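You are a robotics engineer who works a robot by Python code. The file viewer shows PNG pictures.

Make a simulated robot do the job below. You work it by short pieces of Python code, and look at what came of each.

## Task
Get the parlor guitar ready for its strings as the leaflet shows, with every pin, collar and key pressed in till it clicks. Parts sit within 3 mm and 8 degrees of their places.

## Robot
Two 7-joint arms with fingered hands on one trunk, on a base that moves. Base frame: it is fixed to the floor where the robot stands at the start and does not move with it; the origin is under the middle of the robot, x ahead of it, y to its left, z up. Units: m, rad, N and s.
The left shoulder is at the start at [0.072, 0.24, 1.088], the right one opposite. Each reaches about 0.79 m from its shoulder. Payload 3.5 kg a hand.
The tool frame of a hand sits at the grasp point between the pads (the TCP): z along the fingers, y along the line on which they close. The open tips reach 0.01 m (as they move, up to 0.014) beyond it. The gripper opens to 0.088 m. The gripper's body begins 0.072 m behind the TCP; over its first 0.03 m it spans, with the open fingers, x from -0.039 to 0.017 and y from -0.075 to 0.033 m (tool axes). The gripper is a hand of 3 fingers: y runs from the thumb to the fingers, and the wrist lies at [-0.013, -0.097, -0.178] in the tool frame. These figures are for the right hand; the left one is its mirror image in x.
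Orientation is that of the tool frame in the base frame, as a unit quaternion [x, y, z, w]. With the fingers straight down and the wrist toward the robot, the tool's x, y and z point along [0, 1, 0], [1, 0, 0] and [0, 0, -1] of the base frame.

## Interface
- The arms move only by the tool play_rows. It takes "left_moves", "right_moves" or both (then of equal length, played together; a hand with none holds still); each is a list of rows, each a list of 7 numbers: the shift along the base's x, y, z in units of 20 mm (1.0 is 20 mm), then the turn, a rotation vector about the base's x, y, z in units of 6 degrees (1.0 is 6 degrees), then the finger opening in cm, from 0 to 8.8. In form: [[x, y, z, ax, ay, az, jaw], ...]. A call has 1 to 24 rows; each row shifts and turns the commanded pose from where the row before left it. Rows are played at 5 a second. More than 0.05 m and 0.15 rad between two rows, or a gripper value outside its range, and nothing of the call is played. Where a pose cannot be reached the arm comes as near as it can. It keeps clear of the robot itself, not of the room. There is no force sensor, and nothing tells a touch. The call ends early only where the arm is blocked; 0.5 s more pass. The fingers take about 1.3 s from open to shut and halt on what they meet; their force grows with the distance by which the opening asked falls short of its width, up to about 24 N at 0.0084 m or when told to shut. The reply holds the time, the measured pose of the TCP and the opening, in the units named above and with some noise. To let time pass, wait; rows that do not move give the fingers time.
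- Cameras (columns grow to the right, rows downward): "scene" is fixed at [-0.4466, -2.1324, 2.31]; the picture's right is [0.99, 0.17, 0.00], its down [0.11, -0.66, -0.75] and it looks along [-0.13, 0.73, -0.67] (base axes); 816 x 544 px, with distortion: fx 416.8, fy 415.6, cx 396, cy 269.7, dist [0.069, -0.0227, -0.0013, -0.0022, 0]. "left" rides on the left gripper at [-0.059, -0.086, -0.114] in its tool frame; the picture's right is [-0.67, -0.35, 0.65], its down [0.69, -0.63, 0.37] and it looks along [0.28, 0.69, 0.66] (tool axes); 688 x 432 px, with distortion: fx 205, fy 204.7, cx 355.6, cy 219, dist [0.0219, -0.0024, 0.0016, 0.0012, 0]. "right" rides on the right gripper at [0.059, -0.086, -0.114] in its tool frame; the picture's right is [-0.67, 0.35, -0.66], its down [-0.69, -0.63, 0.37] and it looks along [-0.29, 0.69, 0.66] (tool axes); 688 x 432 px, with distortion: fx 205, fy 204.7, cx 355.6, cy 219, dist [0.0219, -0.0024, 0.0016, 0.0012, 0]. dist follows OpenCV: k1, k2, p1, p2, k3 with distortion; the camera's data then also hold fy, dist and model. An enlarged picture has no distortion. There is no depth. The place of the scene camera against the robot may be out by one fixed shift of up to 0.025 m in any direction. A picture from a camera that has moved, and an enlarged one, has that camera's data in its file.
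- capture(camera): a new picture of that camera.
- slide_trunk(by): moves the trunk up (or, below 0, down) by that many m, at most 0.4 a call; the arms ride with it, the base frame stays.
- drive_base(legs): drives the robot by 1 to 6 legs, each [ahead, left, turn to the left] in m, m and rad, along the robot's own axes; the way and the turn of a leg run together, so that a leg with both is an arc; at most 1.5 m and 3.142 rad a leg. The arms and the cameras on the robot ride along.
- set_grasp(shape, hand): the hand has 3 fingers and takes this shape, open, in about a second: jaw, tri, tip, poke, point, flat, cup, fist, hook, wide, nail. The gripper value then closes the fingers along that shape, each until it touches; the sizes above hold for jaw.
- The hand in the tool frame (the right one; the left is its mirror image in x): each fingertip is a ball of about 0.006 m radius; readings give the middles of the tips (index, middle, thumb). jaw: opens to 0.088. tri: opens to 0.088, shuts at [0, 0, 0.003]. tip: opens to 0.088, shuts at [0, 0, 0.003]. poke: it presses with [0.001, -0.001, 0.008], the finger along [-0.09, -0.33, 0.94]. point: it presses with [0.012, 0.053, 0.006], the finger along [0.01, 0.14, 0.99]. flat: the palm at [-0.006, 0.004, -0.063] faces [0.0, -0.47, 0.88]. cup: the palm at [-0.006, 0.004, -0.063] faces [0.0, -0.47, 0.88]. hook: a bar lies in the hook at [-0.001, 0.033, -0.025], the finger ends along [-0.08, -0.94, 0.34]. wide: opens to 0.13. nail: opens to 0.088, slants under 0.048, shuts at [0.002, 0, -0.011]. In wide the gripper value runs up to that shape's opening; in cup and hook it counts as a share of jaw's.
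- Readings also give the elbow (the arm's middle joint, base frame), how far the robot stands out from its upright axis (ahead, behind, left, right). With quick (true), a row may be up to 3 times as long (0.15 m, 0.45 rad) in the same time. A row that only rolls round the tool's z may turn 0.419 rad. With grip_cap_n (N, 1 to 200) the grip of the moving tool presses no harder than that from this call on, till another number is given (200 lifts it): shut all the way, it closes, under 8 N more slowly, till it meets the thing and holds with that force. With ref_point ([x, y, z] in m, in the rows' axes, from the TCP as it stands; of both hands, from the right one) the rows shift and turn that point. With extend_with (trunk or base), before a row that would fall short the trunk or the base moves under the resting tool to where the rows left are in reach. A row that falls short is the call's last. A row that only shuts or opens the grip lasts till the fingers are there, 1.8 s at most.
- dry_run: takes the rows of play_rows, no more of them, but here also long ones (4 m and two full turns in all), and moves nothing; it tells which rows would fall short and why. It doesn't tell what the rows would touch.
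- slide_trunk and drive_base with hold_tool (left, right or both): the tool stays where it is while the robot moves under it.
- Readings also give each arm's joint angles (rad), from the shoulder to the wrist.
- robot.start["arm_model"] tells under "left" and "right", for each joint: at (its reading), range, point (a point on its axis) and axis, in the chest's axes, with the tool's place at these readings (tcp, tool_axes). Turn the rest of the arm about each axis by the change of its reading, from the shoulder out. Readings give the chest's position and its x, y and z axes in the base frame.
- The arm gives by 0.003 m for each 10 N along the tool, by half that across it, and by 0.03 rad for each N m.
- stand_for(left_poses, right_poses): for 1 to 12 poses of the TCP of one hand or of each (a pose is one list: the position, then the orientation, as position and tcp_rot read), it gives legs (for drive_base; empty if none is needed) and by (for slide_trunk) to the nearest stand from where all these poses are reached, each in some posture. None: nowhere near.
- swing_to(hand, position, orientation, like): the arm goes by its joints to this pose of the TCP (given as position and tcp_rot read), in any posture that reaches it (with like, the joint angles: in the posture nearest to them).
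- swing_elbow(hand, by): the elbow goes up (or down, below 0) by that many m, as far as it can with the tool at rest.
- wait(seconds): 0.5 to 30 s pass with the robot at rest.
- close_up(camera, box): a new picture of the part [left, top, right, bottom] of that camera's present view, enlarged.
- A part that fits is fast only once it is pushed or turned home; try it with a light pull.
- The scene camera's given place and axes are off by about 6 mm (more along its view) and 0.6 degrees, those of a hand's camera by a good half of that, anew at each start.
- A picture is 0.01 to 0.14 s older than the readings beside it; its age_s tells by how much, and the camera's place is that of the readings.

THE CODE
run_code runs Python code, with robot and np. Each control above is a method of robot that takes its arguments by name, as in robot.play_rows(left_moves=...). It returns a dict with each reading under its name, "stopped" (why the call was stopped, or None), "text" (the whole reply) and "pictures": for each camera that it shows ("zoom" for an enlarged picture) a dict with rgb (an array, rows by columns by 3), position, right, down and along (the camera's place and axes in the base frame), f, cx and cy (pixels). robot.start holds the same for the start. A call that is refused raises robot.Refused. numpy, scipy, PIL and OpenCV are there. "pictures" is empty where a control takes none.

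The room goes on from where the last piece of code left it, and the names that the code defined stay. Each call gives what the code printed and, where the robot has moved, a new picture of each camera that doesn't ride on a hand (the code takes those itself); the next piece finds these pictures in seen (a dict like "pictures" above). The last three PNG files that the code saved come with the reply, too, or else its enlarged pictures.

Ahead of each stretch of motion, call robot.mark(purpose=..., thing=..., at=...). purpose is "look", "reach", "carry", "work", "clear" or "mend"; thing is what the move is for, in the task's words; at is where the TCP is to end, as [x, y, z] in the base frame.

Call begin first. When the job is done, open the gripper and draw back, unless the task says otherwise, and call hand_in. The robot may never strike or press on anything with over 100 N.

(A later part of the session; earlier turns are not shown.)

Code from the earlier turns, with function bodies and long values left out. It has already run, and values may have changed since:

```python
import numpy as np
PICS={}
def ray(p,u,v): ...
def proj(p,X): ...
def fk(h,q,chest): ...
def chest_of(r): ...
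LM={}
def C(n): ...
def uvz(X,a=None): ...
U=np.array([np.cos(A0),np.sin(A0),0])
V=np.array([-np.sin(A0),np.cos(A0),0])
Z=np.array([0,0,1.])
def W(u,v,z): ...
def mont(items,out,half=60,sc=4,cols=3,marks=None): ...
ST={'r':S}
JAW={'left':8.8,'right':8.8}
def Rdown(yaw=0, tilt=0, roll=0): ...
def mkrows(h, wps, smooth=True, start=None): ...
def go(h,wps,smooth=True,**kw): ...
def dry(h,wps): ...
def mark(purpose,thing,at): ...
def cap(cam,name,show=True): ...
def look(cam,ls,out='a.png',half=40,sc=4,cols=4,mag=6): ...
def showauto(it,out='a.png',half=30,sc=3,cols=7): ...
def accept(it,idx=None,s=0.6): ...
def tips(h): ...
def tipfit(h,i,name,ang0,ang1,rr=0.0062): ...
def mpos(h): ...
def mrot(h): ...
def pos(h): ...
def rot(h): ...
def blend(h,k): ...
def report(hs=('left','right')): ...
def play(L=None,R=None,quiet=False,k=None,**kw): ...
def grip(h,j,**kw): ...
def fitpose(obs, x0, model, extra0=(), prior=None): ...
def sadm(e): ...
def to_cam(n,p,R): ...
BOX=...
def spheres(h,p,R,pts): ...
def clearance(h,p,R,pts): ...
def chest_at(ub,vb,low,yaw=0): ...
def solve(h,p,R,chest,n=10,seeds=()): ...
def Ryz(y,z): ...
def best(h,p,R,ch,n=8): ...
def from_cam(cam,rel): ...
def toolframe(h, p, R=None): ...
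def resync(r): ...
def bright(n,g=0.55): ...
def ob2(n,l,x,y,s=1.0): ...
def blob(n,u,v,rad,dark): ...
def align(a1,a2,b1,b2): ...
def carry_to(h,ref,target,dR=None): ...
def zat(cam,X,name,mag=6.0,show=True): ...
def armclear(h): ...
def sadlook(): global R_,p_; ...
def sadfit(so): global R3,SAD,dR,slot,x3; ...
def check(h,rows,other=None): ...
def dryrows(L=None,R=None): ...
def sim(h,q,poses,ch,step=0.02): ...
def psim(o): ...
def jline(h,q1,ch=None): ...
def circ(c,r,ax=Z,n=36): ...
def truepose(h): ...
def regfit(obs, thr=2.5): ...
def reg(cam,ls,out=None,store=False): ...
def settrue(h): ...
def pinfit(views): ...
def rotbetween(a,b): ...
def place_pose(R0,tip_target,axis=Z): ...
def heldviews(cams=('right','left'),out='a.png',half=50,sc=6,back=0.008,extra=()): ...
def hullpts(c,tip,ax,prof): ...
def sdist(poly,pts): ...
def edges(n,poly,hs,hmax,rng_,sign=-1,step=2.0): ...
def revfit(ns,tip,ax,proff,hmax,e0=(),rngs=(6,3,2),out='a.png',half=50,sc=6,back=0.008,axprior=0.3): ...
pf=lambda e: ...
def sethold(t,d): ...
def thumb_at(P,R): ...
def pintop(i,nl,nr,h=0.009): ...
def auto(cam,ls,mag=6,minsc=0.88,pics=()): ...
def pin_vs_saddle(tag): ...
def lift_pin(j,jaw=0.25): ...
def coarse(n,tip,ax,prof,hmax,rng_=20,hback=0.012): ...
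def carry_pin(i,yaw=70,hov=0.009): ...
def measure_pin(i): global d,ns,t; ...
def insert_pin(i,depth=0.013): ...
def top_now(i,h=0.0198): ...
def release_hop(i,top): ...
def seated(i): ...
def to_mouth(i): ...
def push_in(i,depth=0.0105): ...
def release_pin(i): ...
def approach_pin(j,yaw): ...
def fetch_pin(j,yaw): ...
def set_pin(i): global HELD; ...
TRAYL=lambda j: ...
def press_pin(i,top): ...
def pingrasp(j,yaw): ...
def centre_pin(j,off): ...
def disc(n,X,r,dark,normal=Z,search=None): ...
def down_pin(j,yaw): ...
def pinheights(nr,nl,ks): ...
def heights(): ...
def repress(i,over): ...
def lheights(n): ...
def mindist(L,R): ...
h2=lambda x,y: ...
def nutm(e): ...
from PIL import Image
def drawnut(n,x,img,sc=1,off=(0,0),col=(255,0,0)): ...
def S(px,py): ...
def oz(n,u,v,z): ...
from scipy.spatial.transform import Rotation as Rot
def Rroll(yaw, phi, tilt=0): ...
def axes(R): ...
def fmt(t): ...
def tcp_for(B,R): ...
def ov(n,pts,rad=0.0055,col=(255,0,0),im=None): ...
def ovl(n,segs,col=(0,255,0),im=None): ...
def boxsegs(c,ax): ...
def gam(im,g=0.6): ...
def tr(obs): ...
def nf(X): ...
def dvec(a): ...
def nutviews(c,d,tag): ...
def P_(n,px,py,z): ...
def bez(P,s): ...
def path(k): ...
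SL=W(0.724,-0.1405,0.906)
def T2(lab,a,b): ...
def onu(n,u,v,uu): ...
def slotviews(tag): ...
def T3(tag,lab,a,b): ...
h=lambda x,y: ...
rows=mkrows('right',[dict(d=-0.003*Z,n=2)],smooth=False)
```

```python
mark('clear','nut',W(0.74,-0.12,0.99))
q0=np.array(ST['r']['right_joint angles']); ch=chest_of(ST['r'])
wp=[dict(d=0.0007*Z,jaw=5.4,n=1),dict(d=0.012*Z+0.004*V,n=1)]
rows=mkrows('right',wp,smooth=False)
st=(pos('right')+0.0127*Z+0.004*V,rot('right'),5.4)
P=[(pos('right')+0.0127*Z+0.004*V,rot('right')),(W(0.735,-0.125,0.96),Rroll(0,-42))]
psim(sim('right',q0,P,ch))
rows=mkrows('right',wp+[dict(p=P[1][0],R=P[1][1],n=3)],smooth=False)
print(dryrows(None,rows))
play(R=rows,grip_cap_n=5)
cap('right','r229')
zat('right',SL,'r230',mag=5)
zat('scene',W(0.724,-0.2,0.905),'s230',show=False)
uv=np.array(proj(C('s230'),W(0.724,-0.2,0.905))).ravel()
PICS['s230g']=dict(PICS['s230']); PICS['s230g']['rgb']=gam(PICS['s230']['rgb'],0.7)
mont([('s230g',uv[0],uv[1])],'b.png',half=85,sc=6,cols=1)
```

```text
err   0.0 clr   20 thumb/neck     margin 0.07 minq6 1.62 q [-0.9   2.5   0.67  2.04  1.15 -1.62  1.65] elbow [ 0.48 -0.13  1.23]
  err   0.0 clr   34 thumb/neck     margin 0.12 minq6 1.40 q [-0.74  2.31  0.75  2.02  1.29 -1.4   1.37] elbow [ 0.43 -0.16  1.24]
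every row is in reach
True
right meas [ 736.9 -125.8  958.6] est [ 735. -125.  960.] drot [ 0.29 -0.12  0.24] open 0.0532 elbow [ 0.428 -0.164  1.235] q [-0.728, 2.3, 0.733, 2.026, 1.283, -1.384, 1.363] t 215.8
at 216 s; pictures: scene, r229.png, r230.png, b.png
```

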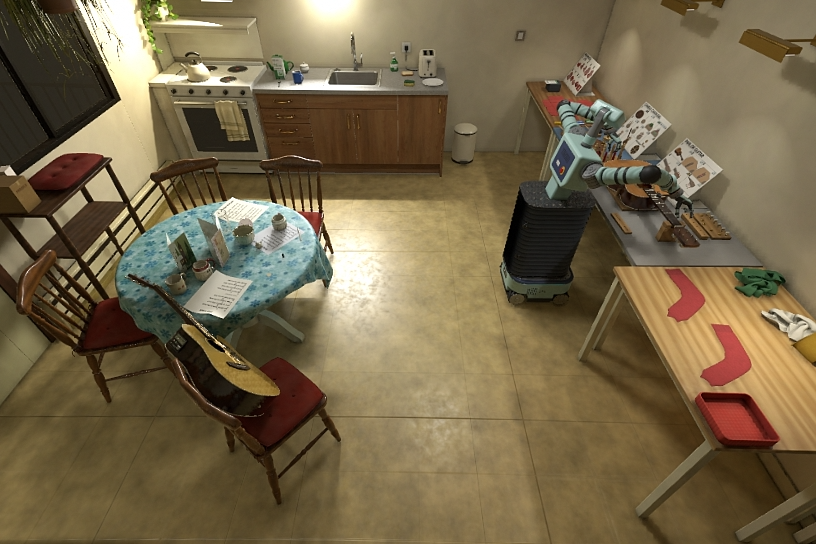

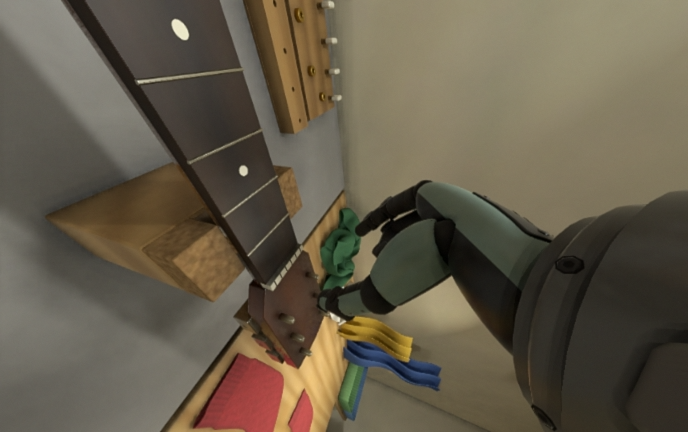

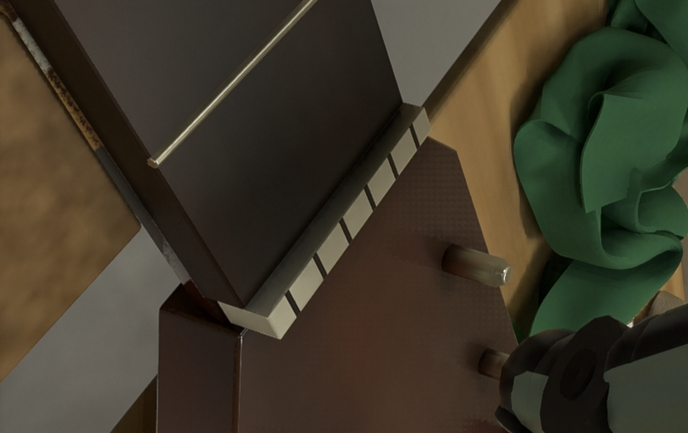

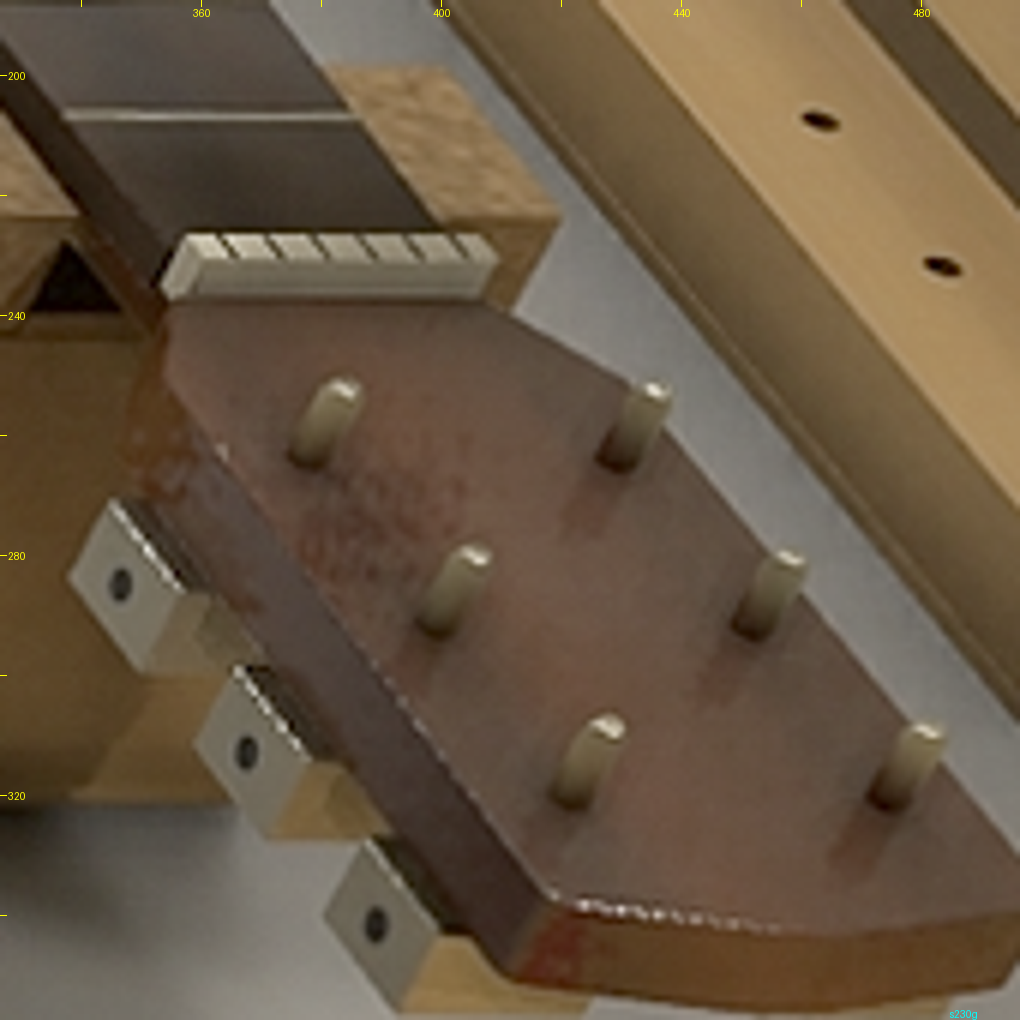

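```python
zat('right',W(0.715,-0.225,0.905),'r231',mag=6,show=False)
zat('right',W(1.02,-0.03,0.805),'r232',mag=6,show=False)
zat('scene',W(1.02,0.02,0.805),'s232',show=False)
Image.fromarray(gam(PICS['r231']['rgb'],0.6)).resize((1376,864),Image.LANCZOS).save('a.png')
Image.fromarray(gam(PICS['r232']['rgb'],0.8)).resize((1376,864),Image.LANCZOS).save('b.png')
uv=np.array(proj(C('s232'),W(1.02,0.02,0.805))).ravel()
mont([('s232',uv[0],uv[1])],'c.png',half=120,sc=5,cols=1)
```

```text
at 216 s; pictures: a.png, b.png, c.png
```

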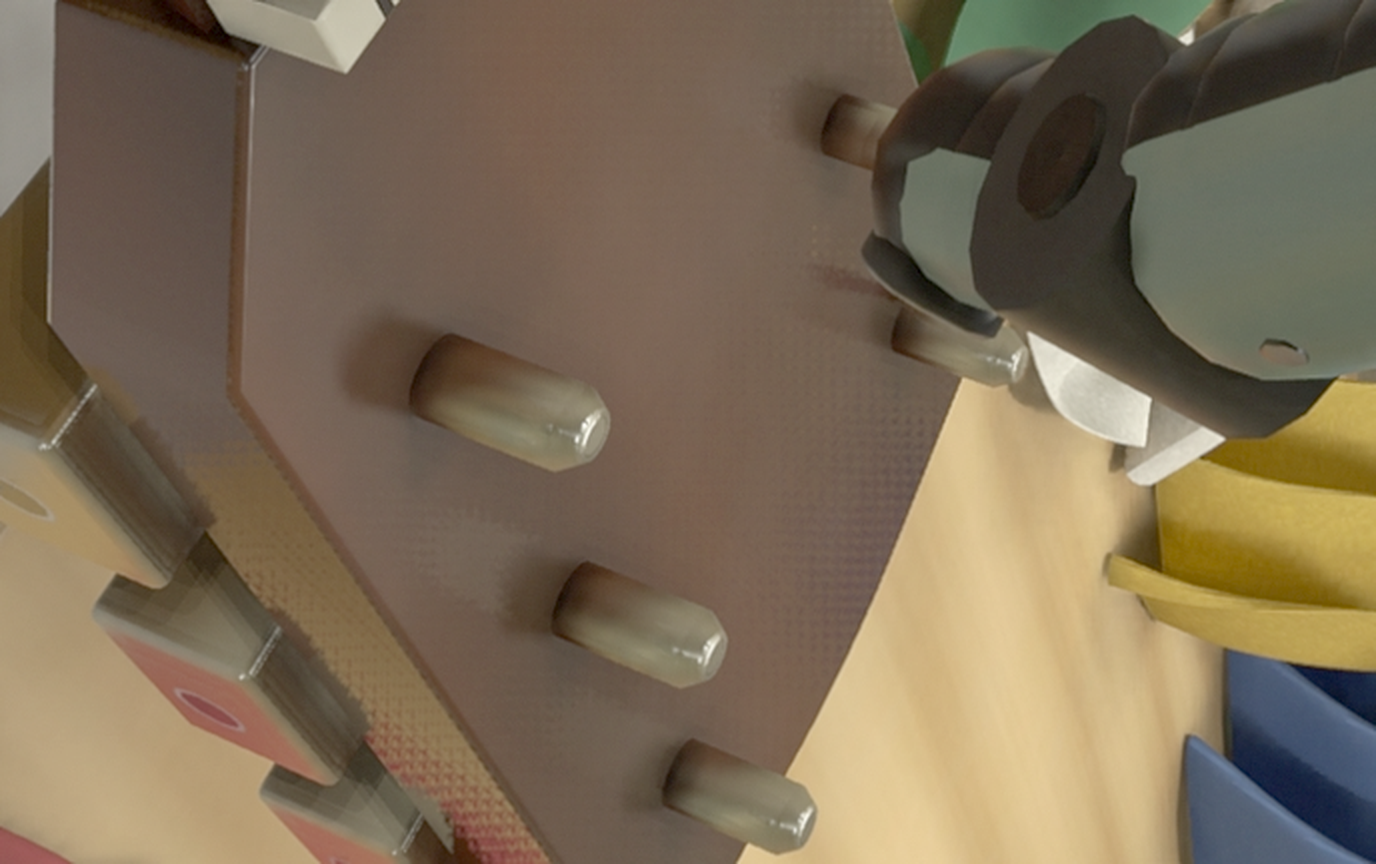

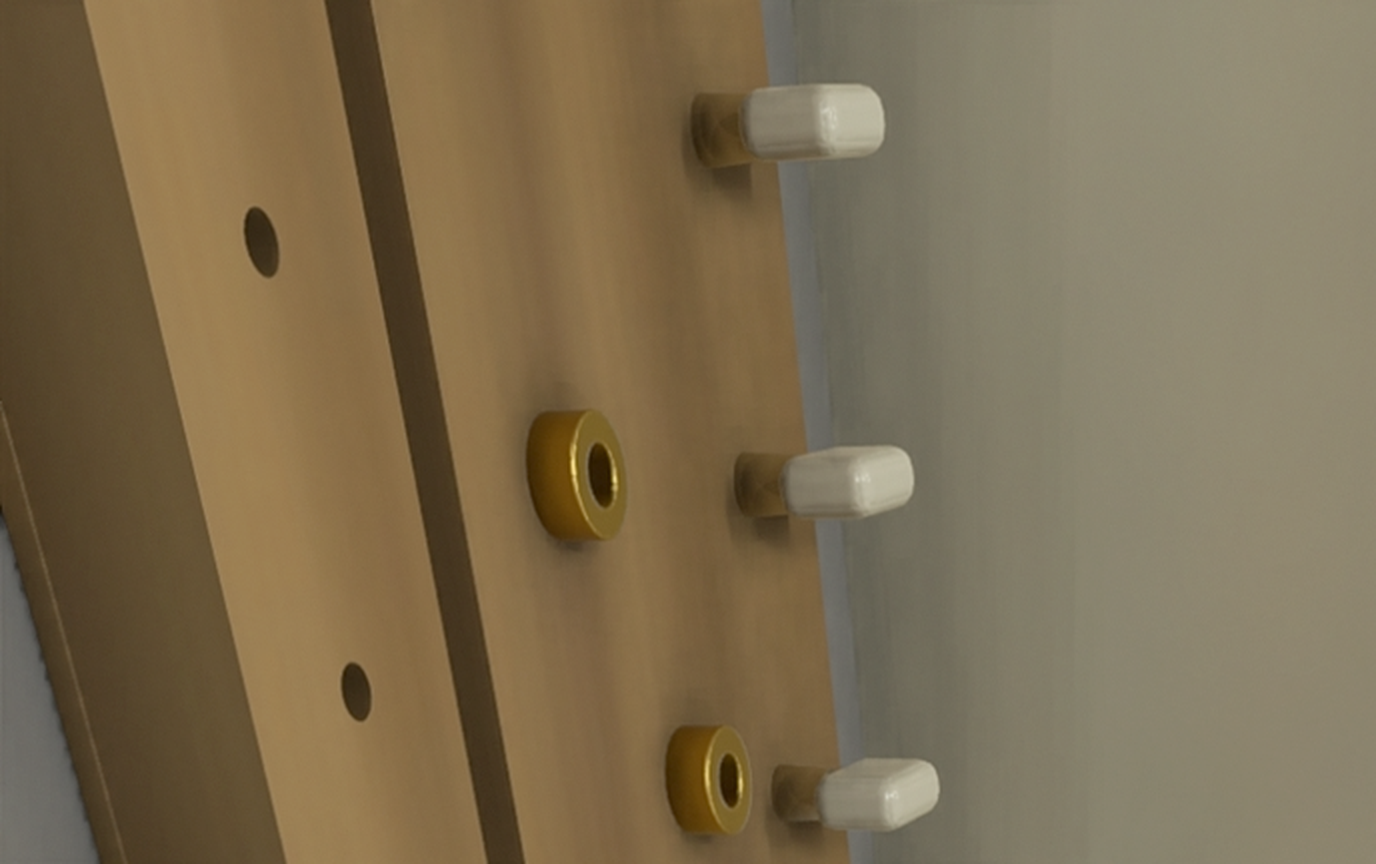

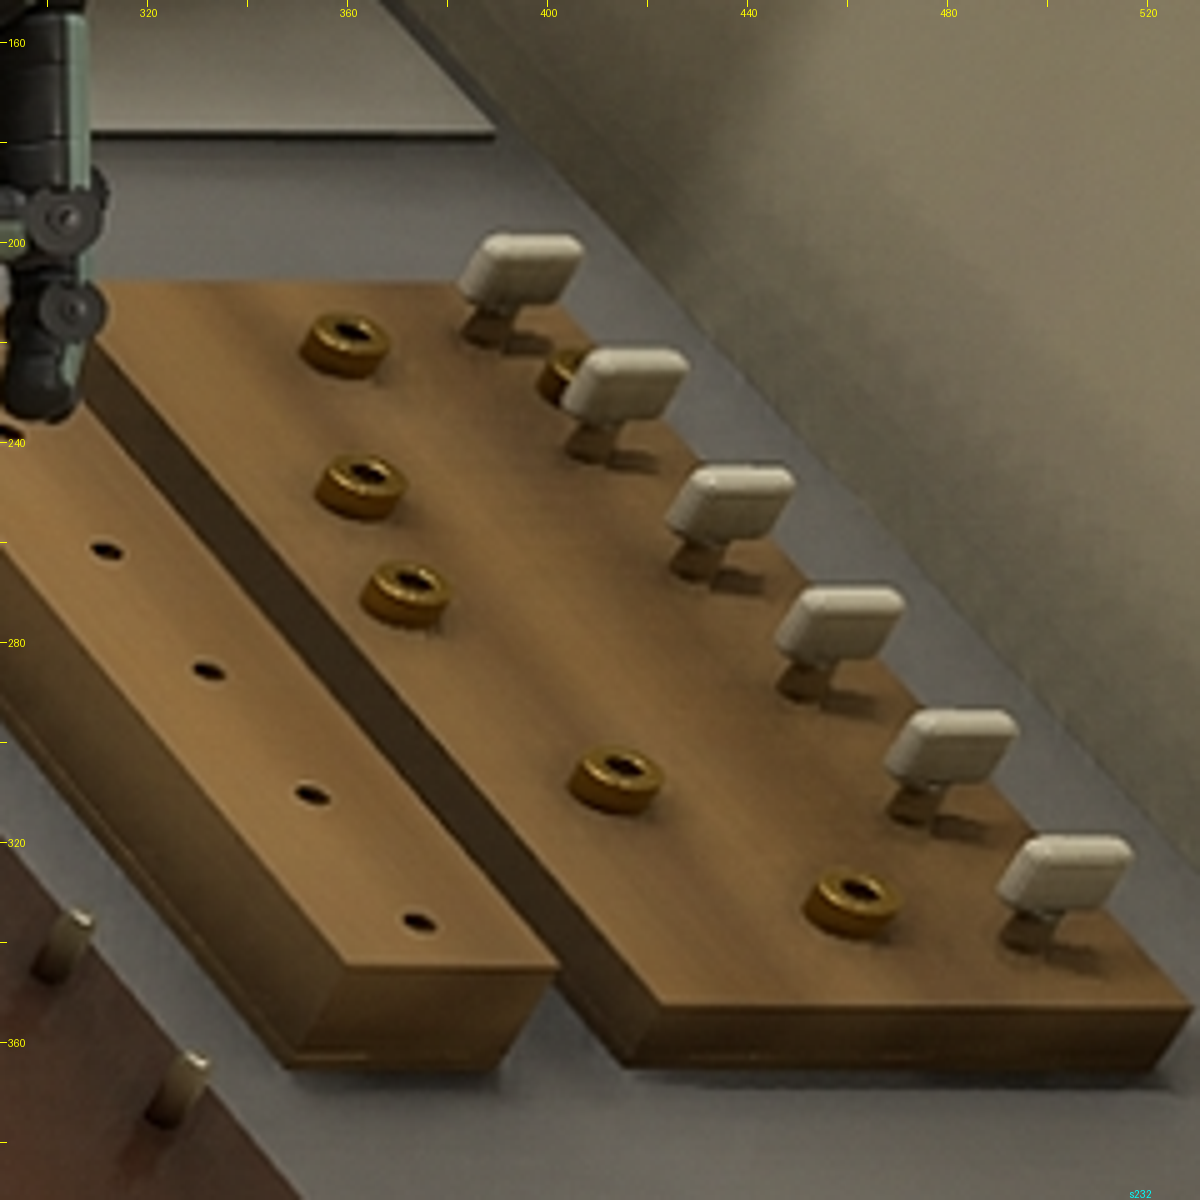

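```python
uv=np.array(proj(C('s230'),W(0.724,-0.2,0.905))).ravel(); x0,y0=int(round(uv[0]))-85,int(round(uv[1]))-85
def Sx(px,py,x0,y0,sc): return (x0+(px+0.5)/sc-0.5,y0+(py+0.5)/sc-0.5)
S6=lambda px,py:Sx(px,py,x0,y0,6)
def TT(lab,*obs):
    X,res=tr(obs); print(lab,np.round(uvz(X)*1000,1),[float(r) for r in res]); return X
ptop={'n0':(345,385),'n1':(476,551),'n2':(609,722),'f0':(656,388),'f1':(791,557),'f2':(929,730)}
pbase={'n0':(307,458),'n1':(437,626),'n2':(571,798),'f0':(617,461),'f1':(752,630),'f2':(889,801)}
for k,a in {'n0':(597,433),'n1':(714,657),'n2':(806,826),'f2':(1021,365)}.items(): TT('top '+k,('r231',*h(*a)),('s230',*S6(*ptop[k])))
TT('top f0',('r230',508,274),('s230',*S6(*ptop['f0'])))
for k,a in {'n0':(437,377),'n1':(576,601),'n2':(684,776),'f1':(838,130)}.items(): TT('base '+k,('r231',*h(*a)),('s230',*S6(*pbase[k])))
TT('hole n0',('r231',*h(18,497)),('s230',*S6(120,585))); TT('hole n1',('r231',*h(209,710)),('s230',*S6(247,753)))
TT('nut near top -v',('r231',*h(347,73)),('s230',*S6(205,259)))
for k in ptop: print(k,np.round(uvz(oz('s230',*S6(*ptop[k]),0.9175))*1000,1))
uv=np.array(proj(C('s232'),W(1.02,0.02,0.805))).ravel(); xb,yb=int(round(uv[0]))-120,int(round(uv[1]))-120
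S5=lambda px,py:Sx(px,py,xb,yb,5)
X=TT('col4 top',('r232',*h(602,474)),('s232',*S5(622,767))); TT('col5 top',('r232',*h(731,779)),('s232',*S5(858,890)))
c=C('r232'); dist=(X-np.array(c['position']))@np.array(c['along']); sc_=dist/c['f']*1000/2; print('mm per px',sc_)
o,d=ray(c,*h(602,474)); print('elev',np.degrees(np.arcsin(-d[2])))
print('dia',(541-408)*sc_,'hole',(511-438)*sc_,'height',(576-527)*sc_/np.sqrt(1-d[2]**2))
TT('key4 base',('r232',*h(748,485)),('s232',*S5(910,814))); TT('key4 top',('r232',*h(890,481)),('s232',*S5(968,718)))
TT('th5',('r232',*h(356,692)),('s232',*S5(419,921)))
```

```text
top n0 [ 701.2 -184.8  916.5] [0.28, 0.28]
top n1 [ 700.7 -225.9  916.7] [0.53, 0.53]
top n2 [ 700.4 -266.7  916.7] [0.57, 0.57]
top f2 [ 746.3 -267.9  916.5] [0.24, 0.24]
top f0 [ 747.2 -185.1  916.4] [0.21, 0.21]
base n0 [ 701.1 -185.   902.8] [0.57, 0.57]
base n1 [ 700.7 -226.3  903. ] [0.58, 0.58]
base n2 [ 700.4 -267.6  903.2] [0.64, 0.64]
base f1 [ 746.6 -227.   902.9] [0.6, 0.6]
hole n0 [ 683.7 -184.8  878.7] [0.43, 0.43]
hole n1 [ 683.4 -225.9  878.6] [0.66, 0.66]
nut near top -v [ 703.1 -142.8  908.8] [0.32, 0.32]
n0 [ 700.5 -185.9  917.5]
n1 [ 700.6 -226.6  917.5]
n2 [ 700.3 -267.3  917.5]
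f0 [ 746.3 -186.3  917.5]
f1 [ 746.  -227.7  917.5]
f2 [ 745.6 -268.9  917.5]
col4 top [996.4 -32.5 804.3] [0.09, 0.09]
col5 top [1020.6  -71.5  804.3] [0.14, 0.14]
mm per px 0.1300165028737124
elev 29.69918197748052
dia 17.29219488220375 hole 9.491204709781004 height 7.3342454825861285
key4 base [1051.   -39.   797.7] [0.47, 0.47]
key4 top [1050.7  -38.9  820.8] [0.39, 0.39]
th5 [959.6 -51.5 782.9] [1.84, 1.84]
at 216 s; pictures: none, as the robot has not moved
```

```python
POST={'n0':W(0.7010,-0.1852,0.9167),'n1':W(0.7007,-0.2262,0.9167),'n2':W(0.7004,-0.2672,0.9167),'f0':W(0.7470,-0.1855,0.9167),'f1':W(0.7466,-0.2267,0.9167),'f2':W(0.7462,-0.2678,0.9167)}
def pose7(p,R): return list(map(float,p))+list(map(float,R.as_quat()))
for k in range(6):
    p=LM['col%d'%k].copy(); p[2]=0.805
    r=robot.stand_for(right_poses=[pose7(p,Rdown(0)),pose7(p+0.03*Z,Rdown(0))])
    print(k,np.round(uvz(p)*1000),r['text'][:200].replace('\n',' | '))
for k in range(6):
    for ph in (50,-50):
        p=W(1.051,0.120-0.04*k,0.815)
        r=robot.stand_for(right_poses=[pose7(p,Rroll(0,ph)),pose7(p+0.03*Z,Rroll(0,ph))])
        print('key',k,ph,r['text'][:200].replace('\n',' | '))
print(chest_at(0.2227,0.2976,0.15), chest_at(0.2227,0.2976,0), chest_of(ST['r']))
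print(BOX)
```

```text
0 [1019.  114.  805.] legs: [[0.15, 0.0, 0.0]] | by: -0.1
1 [1061.  102.  805.] legs: [[0.15, 0.0, 0.0], [0.0, 0.0, 0.262]] | by: -0.1
2 [997.  65. 805.] legs: [[0.15, 0.0, 0.0]] | by: -0.1
3 [988.  29. 805.] legs: [[0.15, 0.0, 0.0]] | by: -0.1
4 [997. -32. 805.] legs: [[0.15, 0.0, 0.0]] | by: -0.1
5 [1021.  -71.  805.] legs: [[0.15, 0.0, 0.0]] | by: -0.1
key 0 50 legs: [[0.15, -0.075, 0.0]] | by: -0.1
key 0 -50 legs: [[0.15, 0.0, 0.0], [0.0, 0.0, 0.262]] | by: -0.1
key 1 50 legs: [[0.15, -0.075, 0.0]] | by: -0.1
key 1 -50 legs: [[0.15, 0.075, 0.0]] | by: -0.1
key 2 50 legs: [[0.15, -0.15, 0.0]] | by: -0.1
key 2 -50 legs: [[0.15, 0.075, 0.0]] | by: -0.1
key 3 50 legs: [[0.15, -0.15, 0.0]] | by: -0.1
key 3 -50 legs: [[0.15, 0.075, 0.0]] | by: -0.1
key 4 50 legs: [[0.15, -0.225, 0.0]] | by: -0.1
key 4 -50 legs: [[0.15, 0.0, 0.0]] | by: -0.1
key 5 50 legs: [[0.15, -0.225, 0.0]] | by: -0.1
key 5 -50 legs: [[0.15, 0.0, 0.0]] | by: -0.1
(array([0.29  , 0.3472, 0.9551]), array([[ 0.88  , -0.1564,  0.4484],
       [ 0.1394,  0.9877,  0.071 ],
       [-0.454 ,  0.    ,  0.891 ]])) (array([0.2085, 0.3343, 1.0946]), array([[ 0.9661, -0.1564,  0.2054],
       [ 0.153 ,  0.9877,  0.0325],
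       [-0.2079,  0.    ,  0.9781]])) (array([0.2091, 0.3374, 1.0946]), array([[ 0.9655, -0.1609,  0.2045],
       [ 0.1574,  0.987 ,  0.0336],
       [-0.2073, -0.0002,  0.9783]]))
{'table': ([0.465, -0.32, 0.7], [1.12, 0.68, 0.783]), 'neck': ([0.695, -0.14, 0.875], [0.757, 0.17, 0.908]), 'head': ([0.683, -0.305, 0.868], [0.765, -0.14, 0.92]), 'rest': ([0.675, -0.125, 0.78], [0.775, -0.08, 0.897]), 'body': ([0.595, 0.19, 0.78], [0.86, 0.36, 0.9]), 'wall': ([1.12, -2, 0], [2, 2, 2]), 'trays': ([0.905, -0.11, 0.78], [1.075, 0.14, 0.822]), 'candle': ([0.47, 0.69, 0.78], [1.1, 1.3, 0.99]), 'leaf': ([0.93, 0.2, 0.78], [1.12, 0.56, 0.93]), 'leaf2': ([1.02, 0.2, 0.9], [1.12, 0.56, 1.07]), 'wood': ([0.35, -1.4, 0.7], [1.12, -0.335, 0.83]), 'rod': ([0.74, 0.73, 0.78], [0.79, 0.79, 1.12]), 'body0': ([0.65, 0.15, 0.78], [0.8, 0.2, 0.9]), 'body2': ([0.555, 0.36, 0.78], [0.9, 0.66, 0.9]), 'bridge': ([0.66, 0.46, 0.78], [0.8, 0.51, 0.918])}
at 216 s; pictures: scene
```

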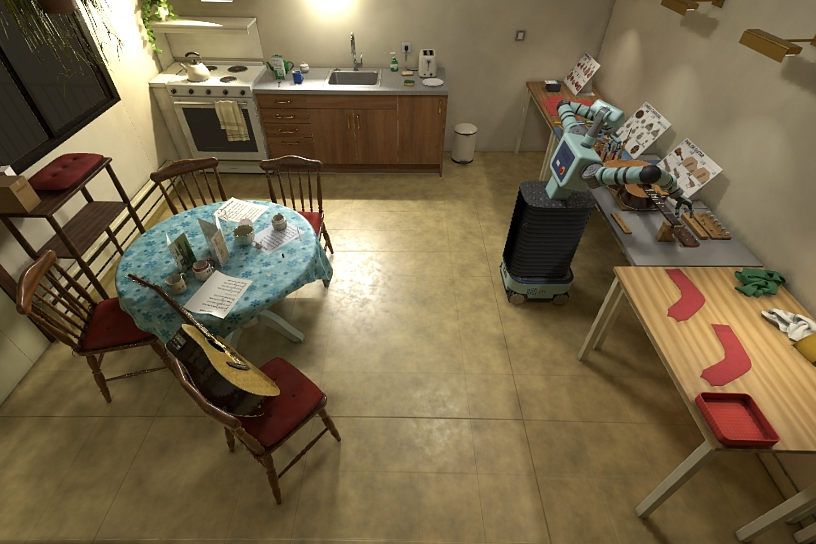

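```python
mark('reach','collar',LM['col5'])
r=robot.slide_trunk(by=-0.12,hold_tool='both')
print(r['stopped']); ST['r']=r
print(r['text'])
report()
ch=chest_of(r); print(np.round(uvz(ch[0])*1000),np.degrees(np.arcsin(-ch[1][2,0])))
zat('scene',W(0.45,0.25,0.95),'s233',mag=3)
```

```text
None
time_s: 218.3
left_position: [0.5098, 0.6969, 0.9758]
left_tcp_rot: [0.879, 0.476, 0.001, -0.001]
left_opening: 0.0163
left_shape: jaw
left_fingertips: [[-0.0052, 0.0138, 0.0033], [0.0093, 0.0142, 0.0028], [-0.0001, -0.0151, 0.0033]]
left_joint angles: [2.279, 2.241, -1.203, 2.286, 2.71, -1.58, 0.401]
left_elbow: [0.1952, 0.8631, 1.028]
right_position: [0.7447, -0.0093, 0.9596]
right_tcp_rot: [0.607, 0.71, -0.23, 0.272]
right_opening: 0.0533
right_shape: tip
right_fingertips: [[-0.0008, 0.0325, 0.0023], [-0.0066, -0.0026, -0.0403], [-0.0002, -0.0342, 0.0016]]
right_joint angles: [-0.227, 1.957, 1.061, 2.129, 1.789, -2.005, 1.155]
right_elbow: [0.4565, -0.1416, 1.0541]
trunk travel left (down, up): [-0.055, 0.4]
robot x, y, heading: [0.1733, 0.3286, 0.155]
stands out: [0.557, 0.247, 0.596, 0.585]
chest position: [0.2677, 0.3464, 0.9556]
chest axes: [[0.9019, 0.147, -0.4061], [-0.1609, 0.987, -0.0001], [0.4008, 0.0655, 0.9138]]
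left meas [612.5 608.6 975.8] est [614.8 610.  974.5] drot [ 0.02  0.05 -0.04] open 0.0163 elbow [0.328 0.822 1.028] q [2.279, 2.241, -1.203, 2.286, 2.71, -1.58, 0.401] t 218.3
right meas [ 734.1 -125.7  959.6] est [ 735.5 -125.2  959.6] drot [ 0.18 -0.18 -0.04] open 0.0533 elbow [ 0.429 -0.211  1.054] q [-0.227, 1.957, 1.061, 2.129, 1.789, -2.005, 1.155] t 218.3
[319. 300. 956.] 23.961169790843147
at 218 s; pictures: scene, s233.png
```

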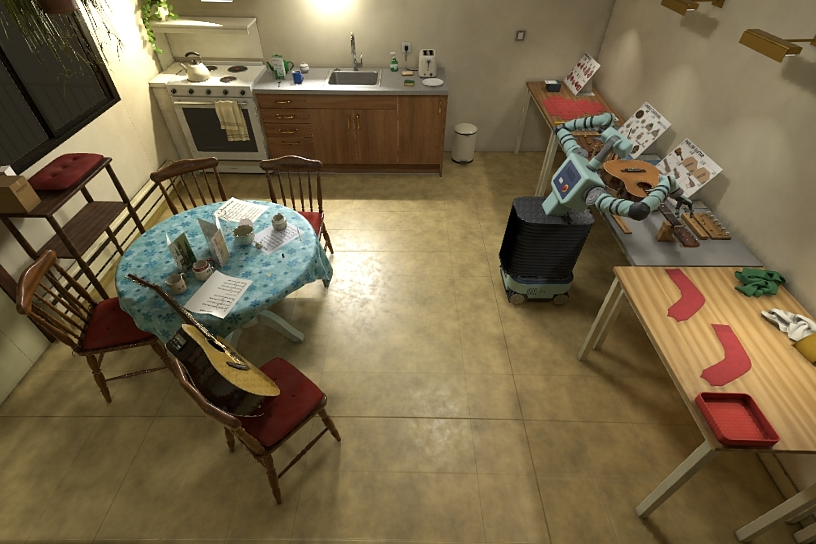

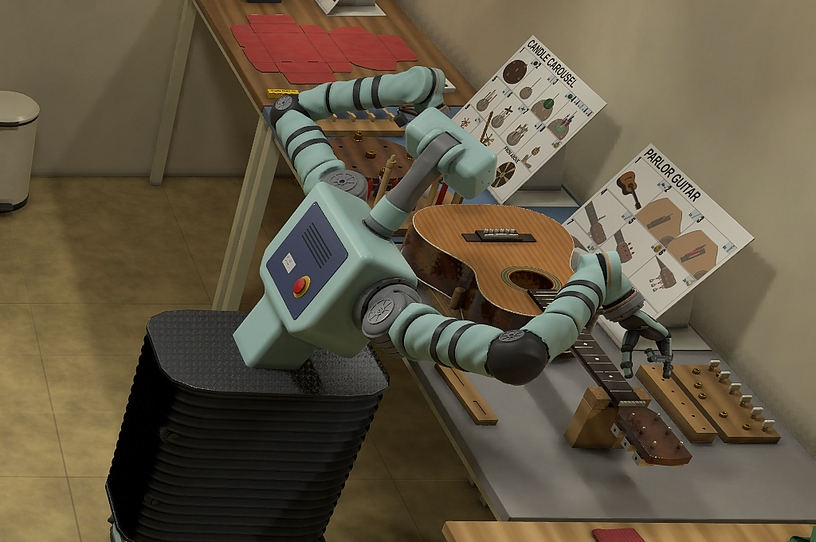

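```python
CH0=chest_of(ST['r'])
def chs(du=0,dv=0,low=0):
    p,M=CH0
    pitch=low/0.12*12
    M2=Rot.from_rotvec(np.radians(pitch)*V).as_matrix()@M
    return (p+(du+low*0.48)*U+dv*V-low*1.17*Z, M2)
def bestsol(p,R,ch_,n=10,seeds=()):
    s=solve('right',p,R.as_matrix(),ch_,n=n,seeds=list(seeds))
    return s
SEED=[np.array(x) for x in ([-0.5,1.9,0.8,0.9,1.3,-1.3,1.0],[0.9,1.6,-1.0,0.9,1.5,-1.2,0.5],[1.5,1.5,-1.5,0.8,1.2,-1.2,0.5])]
RNG=np.array(robot.start['arm_model']['right']['range'])
def marg(q): return float(np.min(np.minimum(q-RNG[:,0],RNG[:,1]-q)))
for du,low in ((0,0),(0.025,0),(0,0.04)):
    print('du',du,'low',low)
    for k in range(6):
        p=LM['col%d'%k].copy(); p[2]=0.805
        s=bestsol(p,Rdown(0),chs(du,0,low),n=6,seeds=SEED)
        print('  col',k,len(s),[ (round(t[1],3),t[2],np.round(t[3],2).tolist()) for t in s[:1]])
```

```text
du 0 low 0
  col 0 6 [(np.float64(0.005), 'cam/leaf', [2.15, -0.1, 1.85, 1.0, -0.93, -1.22, -0.2])]
  col 1 6 [(np.float64(0.016), 'cam/leaf', [2.14, 0.6, -2.12, 0.49, 2.43, -0.94, 0.54])]
  col 2 6 [(np.float64(0.016), 'fore/neck', [1.79, 1.0, -1.15, 1.18, 1.55, -1.31, 1.02])]
  col 3 7 [(np.float64(0.02), 'thumb/trays', [2.21, -0.02, 1.98, 1.23, 1.57, 1.26, 1.93])]
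  col 4 6 [(np.float64(0.02), 'thumb/trays', [1.95, 1.17, -1.55, 1.09, 1.83, -1.02, 0.71])]
  col 5 4 [(np.float64(0.018), 'fore/neck', [1.78, 1.05, -1.15, 0.79, 1.77, -1.17, 0.48])]
du 0.025 low 0
  col 0 6 [(np.float64(-0.003), 'upper/neck', [1.8, 0.91, -1.12, 1.19, 1.49, -1.39, 1.14])]
  col 1 6 [(np.float64(0.009), 'upper/neck', [1.9, 0.79, -1.26, 0.85, -2.22, 1.23, -2.93])]
  col 2 6 [(np.float64(0.011), 'upper/head', [1.75, 1.08, -1.13, 1.34, 1.54, -1.35, 1.12])]
  col 3 5 [(np.float64(0.02), 'thumb/trays', [2.02, 1.21, -1.62, 1.39, -2.03, 1.05, -2.66])]
  col 4 4 [(np.float64(0.019), 'fore/head', [1.74, 1.24, -1.2, 1.26, 1.66, -1.19, 0.84])]
  col 5 5 [(np.float64(0.015), 'upper/head', [1.74, 1.18, -1.18, 1.02, 1.75, -1.16, 0.61])]
du 0 low 0.04
  col 0 5 [(np.float64(0.005), 'cam/leaf', [2.13, 0.96, -1.45, 1.12, 1.73, -1.29, 1.09])]
  col 1 4 [(np.float64(0.016), 'cam/leaf', [2.46, 0.25, 2.57, 0.72, -1.88, -0.94, -0.07])]
  col 2 4 [(np.float64(-0.015), 'upper/rest', [1.9, 1.08, -1.08, 1.27, 1.62, -1.47, 1.09])]
  col 3 5 [(np.float64(0.012), 'upper/head', [2.0, 1.21, -1.31, 1.32, 1.71, -1.31, 1.02])]
  col 4 2 [(np.float64(-0.001), 'fore/neck', [1.88, 1.24, -1.14, 1.19, 1.73, -1.33, 0.82])]
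  col 5 4 [(np.float64(-0.003), 'fore/neck', [1.9, 1.17, -1.13, 0.93, 1.79, -1.3, 0.59])]
at 218 s; pictures: none, as the robot has not moved
```

```python
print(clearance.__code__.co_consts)
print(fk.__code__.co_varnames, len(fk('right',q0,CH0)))
out=fk('right',np.array(ST['r']['right_joint angles']),CH0)
print([np.round(uvz(x)*1000) for x in out[2]])
from scipy.optimize import least_squares
def ikz(p,R,ch_,q,wz=0.02,ez=None,qref=None):
    M=R.as_matrix()
    def f(x):
        o=fk('right',x,ch_)
        e=np.r_[(o[0]-p),0.2*Rot.from_matrix(M@o[1].T).as_rotvec()]
        if ez is not None: e=np.r_[e,wz*(o[2][3][2]-ez)]
        if qref is not None: e=np.r_[e,1e-4*(x-qref)]
        return e
    s=least_squares(f,np.clip(q,RNG[:,0]+0.02,RNG[:,1]-0.02),bounds=(RNG[:,0]+0.01,RNG[:,1]-0.01),max_nfev=60)
    o=fk('right',s.x,ch_)
    return s.x,np.linalg.norm(s.fun[:6]),o
for k in (1,3,5):
    p=LM['col%d'%k].copy(); p[2]=0.805
    for seed in ([1.8,1.1,-1.2,0.9,1.6,-1.2,0.8],[-0.6,2.0,0.8,0.9,1.3,-1.3,1.0]):
      for ez in (0.98,1.02,1.06,1.12):
        q,e,o=ikz(p,Rdown(0),CH0,np.array(seed),ez=ez)
        print(k,ez,round(e*1000,1),np.round(q,2),np.round(uvz(o[2][3])*1000),clearance('right',o[0],o[1],o[2]))
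```

```text
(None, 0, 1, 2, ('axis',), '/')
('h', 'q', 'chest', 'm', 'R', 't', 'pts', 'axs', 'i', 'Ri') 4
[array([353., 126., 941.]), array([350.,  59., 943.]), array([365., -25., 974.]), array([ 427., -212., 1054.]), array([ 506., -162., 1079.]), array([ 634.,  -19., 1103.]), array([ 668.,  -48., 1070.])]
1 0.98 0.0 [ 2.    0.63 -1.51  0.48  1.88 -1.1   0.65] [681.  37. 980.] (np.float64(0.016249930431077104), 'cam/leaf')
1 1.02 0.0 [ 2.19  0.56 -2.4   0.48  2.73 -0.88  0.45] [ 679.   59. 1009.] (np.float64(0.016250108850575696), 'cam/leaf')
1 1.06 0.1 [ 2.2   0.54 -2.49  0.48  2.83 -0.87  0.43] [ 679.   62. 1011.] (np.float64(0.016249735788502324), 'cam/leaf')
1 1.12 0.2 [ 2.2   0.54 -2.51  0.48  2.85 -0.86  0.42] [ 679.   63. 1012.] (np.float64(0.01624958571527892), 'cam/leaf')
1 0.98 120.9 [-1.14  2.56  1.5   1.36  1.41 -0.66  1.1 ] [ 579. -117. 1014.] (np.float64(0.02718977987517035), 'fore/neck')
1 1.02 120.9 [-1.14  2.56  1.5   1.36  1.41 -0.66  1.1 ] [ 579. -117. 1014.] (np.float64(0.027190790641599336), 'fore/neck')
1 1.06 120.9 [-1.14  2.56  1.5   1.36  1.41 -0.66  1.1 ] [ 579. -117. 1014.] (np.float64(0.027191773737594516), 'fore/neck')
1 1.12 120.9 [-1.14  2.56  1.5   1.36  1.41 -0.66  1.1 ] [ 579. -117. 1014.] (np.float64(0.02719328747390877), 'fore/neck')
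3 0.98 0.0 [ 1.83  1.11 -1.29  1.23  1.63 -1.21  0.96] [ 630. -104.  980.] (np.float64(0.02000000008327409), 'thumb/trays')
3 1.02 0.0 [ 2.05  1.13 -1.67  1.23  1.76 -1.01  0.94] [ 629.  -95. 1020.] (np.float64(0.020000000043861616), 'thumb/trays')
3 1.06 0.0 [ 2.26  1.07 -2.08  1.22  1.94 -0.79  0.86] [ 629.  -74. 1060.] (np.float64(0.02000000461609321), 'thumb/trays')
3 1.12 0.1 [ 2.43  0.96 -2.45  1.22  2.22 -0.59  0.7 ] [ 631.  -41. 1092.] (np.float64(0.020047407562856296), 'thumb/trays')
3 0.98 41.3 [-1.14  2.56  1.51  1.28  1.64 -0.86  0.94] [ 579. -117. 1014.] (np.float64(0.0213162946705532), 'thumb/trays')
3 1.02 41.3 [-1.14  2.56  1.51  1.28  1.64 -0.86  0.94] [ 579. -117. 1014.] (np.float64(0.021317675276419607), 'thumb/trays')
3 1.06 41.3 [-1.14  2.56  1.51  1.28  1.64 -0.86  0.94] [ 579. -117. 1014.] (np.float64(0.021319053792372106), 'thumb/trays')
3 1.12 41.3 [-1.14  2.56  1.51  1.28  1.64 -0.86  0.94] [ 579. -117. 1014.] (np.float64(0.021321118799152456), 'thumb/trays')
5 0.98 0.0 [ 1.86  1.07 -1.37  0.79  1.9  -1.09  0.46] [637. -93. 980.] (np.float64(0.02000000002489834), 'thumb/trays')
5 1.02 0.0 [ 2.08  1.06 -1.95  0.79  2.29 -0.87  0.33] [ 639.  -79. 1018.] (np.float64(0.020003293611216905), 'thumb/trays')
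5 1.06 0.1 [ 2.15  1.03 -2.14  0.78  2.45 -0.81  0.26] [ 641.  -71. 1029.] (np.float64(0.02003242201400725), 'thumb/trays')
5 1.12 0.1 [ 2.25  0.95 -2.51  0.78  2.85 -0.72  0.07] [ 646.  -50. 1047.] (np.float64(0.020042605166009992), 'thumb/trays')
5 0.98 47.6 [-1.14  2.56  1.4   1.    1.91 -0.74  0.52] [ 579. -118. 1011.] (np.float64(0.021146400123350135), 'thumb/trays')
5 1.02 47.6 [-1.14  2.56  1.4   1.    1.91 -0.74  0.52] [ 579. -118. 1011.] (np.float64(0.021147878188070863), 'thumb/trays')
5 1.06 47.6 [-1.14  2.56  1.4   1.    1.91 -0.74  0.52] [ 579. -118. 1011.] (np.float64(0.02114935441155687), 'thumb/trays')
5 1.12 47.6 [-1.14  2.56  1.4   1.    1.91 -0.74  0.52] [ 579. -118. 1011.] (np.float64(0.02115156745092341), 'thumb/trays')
at 218 s; pictures: none, as the robot has not moved
```

```python
q0=np.array(ST['r']['right_joint angles'])
def jcheck(qa,qb,ch_,n=11):
    for s in np.linspace(0,1,n):
        o=fk('right',qa+(qb-qa)*s,ch_)
        c=clearance('right',o[0],o[1],o[2])
        print(round(s,2),np.round(uvz(o[0])*1000),np.round(uvz(o[1][:,2]),2),'elbow',np.round(uvz(o[2][3])*1000),round(c[0]*1000),c[1])
for p,ez in ((W(0.99,-0.06,0.86),1.05),(W(0.90,-0.09,0.95),1.08),(W(0.82,-0.11,0.97),1.08)):
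    q,e,o=ikz(p,Rdown(0),CH0,np.array([1.9,1.2,-1.6,1.2,1.7,-1.1,0.8]),ez=ez); print(np.round(q,2),e)
    jcheck(q0,q,CH0)
```

```text
[ 2.18  1.22 -1.84  1.05  2.09 -1.01  0.56] 1.6678868049053736e-11
0.0 [ 732. -128.  962.] [ 0.   -0.67 -0.74] elbow [ 427. -212. 1054.] 77 thumb/neck
0.1 [ 737. -159.  935.] [-0.08 -0.53 -0.85] elbow [ 419. -222. 1035.] 46 thumb/head
0.2 [ 748. -177.  901.] [-0.13 -0.35 -0.93] elbow [ 420. -229. 1011.] 16 thumb/head
0.3 [ 766. -179.  864.] [-0.16 -0.18 -0.97] elbow [ 431. -231.  988.] -17 thumb/head
0.4 [ 791. -166.  829.] [-0.18 -0.02 -0.98] elbow [ 453. -229.  967.] -10 palm/head
0.5 [ 821. -142.  801.] [-0.2   0.1  -0.98] elbow [ 481. -221.  954.] -10 wrist/head
0.6 [ 854. -112.  781.] [-0.21  0.17 -0.96] elbow [ 514. -207.  951.] 3 fore/head
0.7 [887. -83. 774.] [-0.21  0.2  -0.96] elbow [ 547. -187.  960.] -12 knuckle/trays
0.8 [921. -61. 781.] [-0.18  0.17 -0.97] elbow [ 576. -164.  980.] -3 knuckle/trays
0.9 [956. -53. 808.] [-0.11  0.11 -0.99] elbow [ 598. -138. 1011.] 25 thumb/trays
1.0 [990. -60. 860.] [ 0. -0. -1.] elbow [ 608. -110. 1050.] 75 thumb/trays
[ 2.39  1.54 -1.78  1.41  2.08 -1.29  0.73] 8.087317158090618e-10
0.0 [ 732. -128.  962.] [ 0.   -0.67 -0.74] elbow [ 427. -212. 1054.] 77 thumb/neck
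0.1 [ 737. -147.  949.] [-0.04 -0.58 -0.82] elbow [ 422. -218. 1044.] 60 thumb/head
0.2 [ 746. -159.  932.] [-0.08 -0.47 -0.88] elbow [ 423. -222. 1031.] 45 thumb/head
0.3 [ 760. -162.  915.] [-0.09 -0.35 -0.93] elbow [ 430. -225. 1019.] 30 thumb/head
0.4 [ 778. -156.  900.] [-0.1  -0.23 -0.97] elbow [ 443. -225. 1009.] 17 thumb/head
0.5 [ 799. -143.  889.] [-0.11 -0.14 -0.98] elbow [ 460. -222. 1004.] 12 thumb/head
0.6 [ 822. -126.  884.] [-0.11 -0.06 -0.99] elbow [ 480. -215. 1005.] 29 thumb/head
0.7 [ 845. -109.  887.] [-0.1  -0.01 -0.99] elbow [ 499. -206. 1014.] 51 thumb/rest
0.8 [866. -94. 898.] [-0.09  0.02 -1.  ] elbow [ 515. -195. 1030.] 73 thumb/rest
0.9 [885. -87. 919.] [-0.05  0.02 -1.  ] elbow [ 525. -182. 1052.] 99 thumb/rest
1.0 [900. -90. 950.] [ 0. -0. -1.] elbow [ 528. -169. 1080.] 129 thumb/rest
[ 2.85  1.78 -2.14  1.68  2.09 -1.39  0.8 ] 1.2157032752293419e-09
0.0 [ 732. -128.  962.] [ 0.   -0.67 -0.74] elbow [ 427. -212. 1054.] 77 thumb/neck
0.1 [ 737. -138.  954.] [-0.03 -0.61 -0.79] elbow [ 424. -215. 1050.] 68 thumb/head
0.2 [ 743. -145.  945.] [-0.05 -0.53 -0.85] elbow [ 424. -217. 1045.] 59 thumb/head
0.3 [ 752. -147.  937.] [-0.06 -0.45 -0.89] elbow [ 428. -219. 1040.] 52 thumb/head
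0.4 [ 763. -144.  931.] [-0.07 -0.36 -0.93] elbow [ 433. -219. 1037.] 48 thumb/head
0.5 [ 775. -138.  927.] [-0.07 -0.28 -0.96] elbow [ 441. -219. 1036.] 47 thumb/head
0.6 [ 788. -128.  928.] [-0.07 -0.2  -0.98] elbow [ 449. -216. 1039.] 49 thumb/head
0.7 [ 799. -119.  933.] [-0.06 -0.14 -0.99] elbow [ 456. -213. 1045.] 57 thumb/head
0.8 [ 809. -111.  942.] [-0.05 -0.08 -1.  ] elbow [ 460. -209. 1055.] 69 thumb/head
0.9 [ 816. -108.  954.] [-0.03 -0.04 -1.  ] elbow [ 460. -204. 1067.] 82 thumb/head
1.0 [ 820. -110.  970.] [ 0. -0. -1.] elbow [ 455. -201. 1080.] 95 thumb/head
at 218 s; pictures: none, as the robot has not moved
```

```python
for k in (5,3,1):
    p=LM['col%d'%k].copy(); p[2]=0.806
    rows=mkrows('right',[dict(p=W(0.84,-0.10,0.955),R=Rroll(0,-15)),dict(p=p+0.06*Z,R=Rdown(0)),dict(p=p)])
    print(k,len(rows),robot.dry_run(right_moves=rows[:24])['text'][:500])
```

```text
5 12 right hand would fall short: row 8, 9, 10 (row 8: joint 2 at its end (1 is at the shoulder); short by 0.008 m and 0.017 rad; another posture of the arm reaches the last pose; with extend_with the robot looks for a place from which the rows are in reach)
right fingertips at the last pose, as now bent (base frame): [[1.053, 0.095, 0.802], [1.018, 0.083, 0.845], [0.986, 0.085, 0.803]]
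3 13 right hand would fall short: row 9, 10, 11 (row 9: joint 2 at its end (1 is at the shoulder); short by 0.01 m and 0.017 rad; another posture of the arm reaches the last pose; with extend_with the robot looks for a place from which the rows are in reach)
right fingertips at the last pose, as now bent (base frame): [[1.004, 0.189, 0.802], [0.97, 0.176, 0.845], [0.938, 0.178, 0.803]]
1 15 right hand would fall short: row 9, 10, 11, 12, 13 (row 9: joint 2 at its end (1 is at the shoulder); short by 0.038 m and 0.035 rad; another posture of the arm reaches the last pose; with extend_with the robot looks for a place from which the rows are in reach)
right fingertips at the last pose, as now bent (base frame): [[1.065, 0.272, 0.802], [1.03, 0.259, 0.845], [0.999, 0.262, 0.803]]
at 218 s; pictures: scene
```

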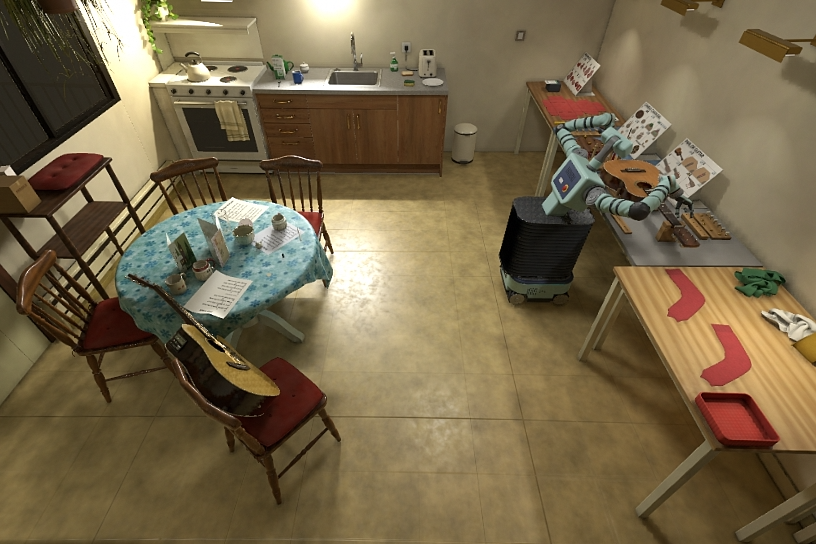

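```python
def jmin(qa,qb,ch_,n=21):
    cs=[];zs=[]
    for s in np.linspace(0,1,n):
        o=fk('right',qa+(qb-qa)*s,ch_); cs.append(clearance('right',o[0],o[1],o[2])[0]); zs.append(o[0][2])
    return round(min(cs)*1000),round(min(zs)*1000)
for p in (W(0.83,-0.08,0.97),W(0.85,-0.05,0.98),W(0.83,-0.04,0.98),W(0.87,-0.03,0.98)):
    for ez in (1.04,1.06,1.08):
        q,e,o=ikz(p,Rdown(0),CH0,np.array([2.2,1.5,-1.7,1.5,1.9,-1.3,0.8]),ez=ez); print(np.round(uvz(p)*1000),ez,np.round(q,2),round(e*1000,1),jmin(q0,q,CH0))
```

```text
[830. -80. 970.] 1.04 [ 1.86  1.71 -0.98  1.7   2.05 -1.63  0.99] 0.0 (59, 942)
[830. -80. 970.] 1.06 [ 2.21  1.74 -1.4   1.71  2.06 -1.52  0.95] 0.0 (54, 935)
[830. -80. 970.] 1.08 [ 2.61  1.73 -1.88  1.7   2.07 -1.42  0.9 ] 0.0 (46, 924)
[850. -50. 980.] 1.04 [ 1.92  1.59 -0.99  1.64  2.03 -1.71  1.08] 0.0 (56, 939)
[850. -50. 980.] 1.06 [ 2.15  1.62 -1.29  1.65  2.05 -1.59  1.03] 0.0 (51, 932)
[850. -50. 980.] 1.08 [ 2.41  1.63 -1.62  1.65  2.06 -1.49  0.99] 0.0 (44, 922)
[830. -40. 980.] 1.04 [ 1.9   1.63 -0.94  1.74  2.05 -1.73  1.15] 0.0 (61, 943)
[830. -40. 980.] 1.06 [ 2.15  1.66 -1.27  1.75  2.06 -1.62  1.1 ] 0.0 (57, 937)
[830. -40. 980.] 1.08 [ 2.46  1.67 -1.64  1.75  2.06 -1.51  1.06] 0.0 (52, 928)
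[870. -30. 980.] 1.04 [ 1.96  1.5  -1.02  1.58  2.   -1.72  1.1 ] 0.0 (48, 930)
[870. -30. 980.] 1.06 [ 2.14  1.53 -1.27  1.59  2.02 -1.61  1.06] 0.0 (43, 924)
[870. -30. 980.] 1.08 [ 2.35  1.55 -1.55  1.59  2.04 -1.5   1.02] 0.0 (38, 914)
at 218 s; pictures: none, as the robot has not moved
```

```python
pS=W(0.83,-0.05,0.98)
q,e,o=ikz(pS,Rdown(0),CH0,np.array([2.2,1.5,-1.7,1.5,1.9,-1.3,0.8]),ez=1.06)
mark('reach','collar',LM['col4'])
r=robot.swing_to(hand='right',position=[float(x) for x in pS],orientation=[float(x) for x in Rdown(0).as_quat()],like=[float(x) for x in q])
print(r['stopped']); ST['r']=r
r=robot.set_grasp(shape='nail',hand='right'); ST['r']=r; JAW['right']=8.8
resync(r); report()
print(r['right_fingertips'])
cap('right','r234')
zat('scene',W(0.83,-0.05,1.0),'s234')
```

```text
None
left meas [613.3 609.1 974.9] est [613.3 609.1 974.9] drot [0. 0. 0.] open 0.0163 elbow [0.331 0.825 1.03 ] q [2.283, 2.241, -1.196, 2.281, 2.717, -1.588, 0.407] t 222.9
right meas [830.7 -50.8 980.5] est [830.7 -50.8 980.5] drot [0. 0. 0.] open 0.0857 elbow [ 0.493 -0.193  1.053] q [2.128, 1.693, -1.225, 1.737, 2.082, -1.639, 1.072] t 222.9
[[0.0001, 0.0481, 0.0017], [-0.0066, -0.0026, -0.0403], [-0.0002, -0.0486, 0.0024]]
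at 223 s; pictures: scene, r234.png, s234.png
```

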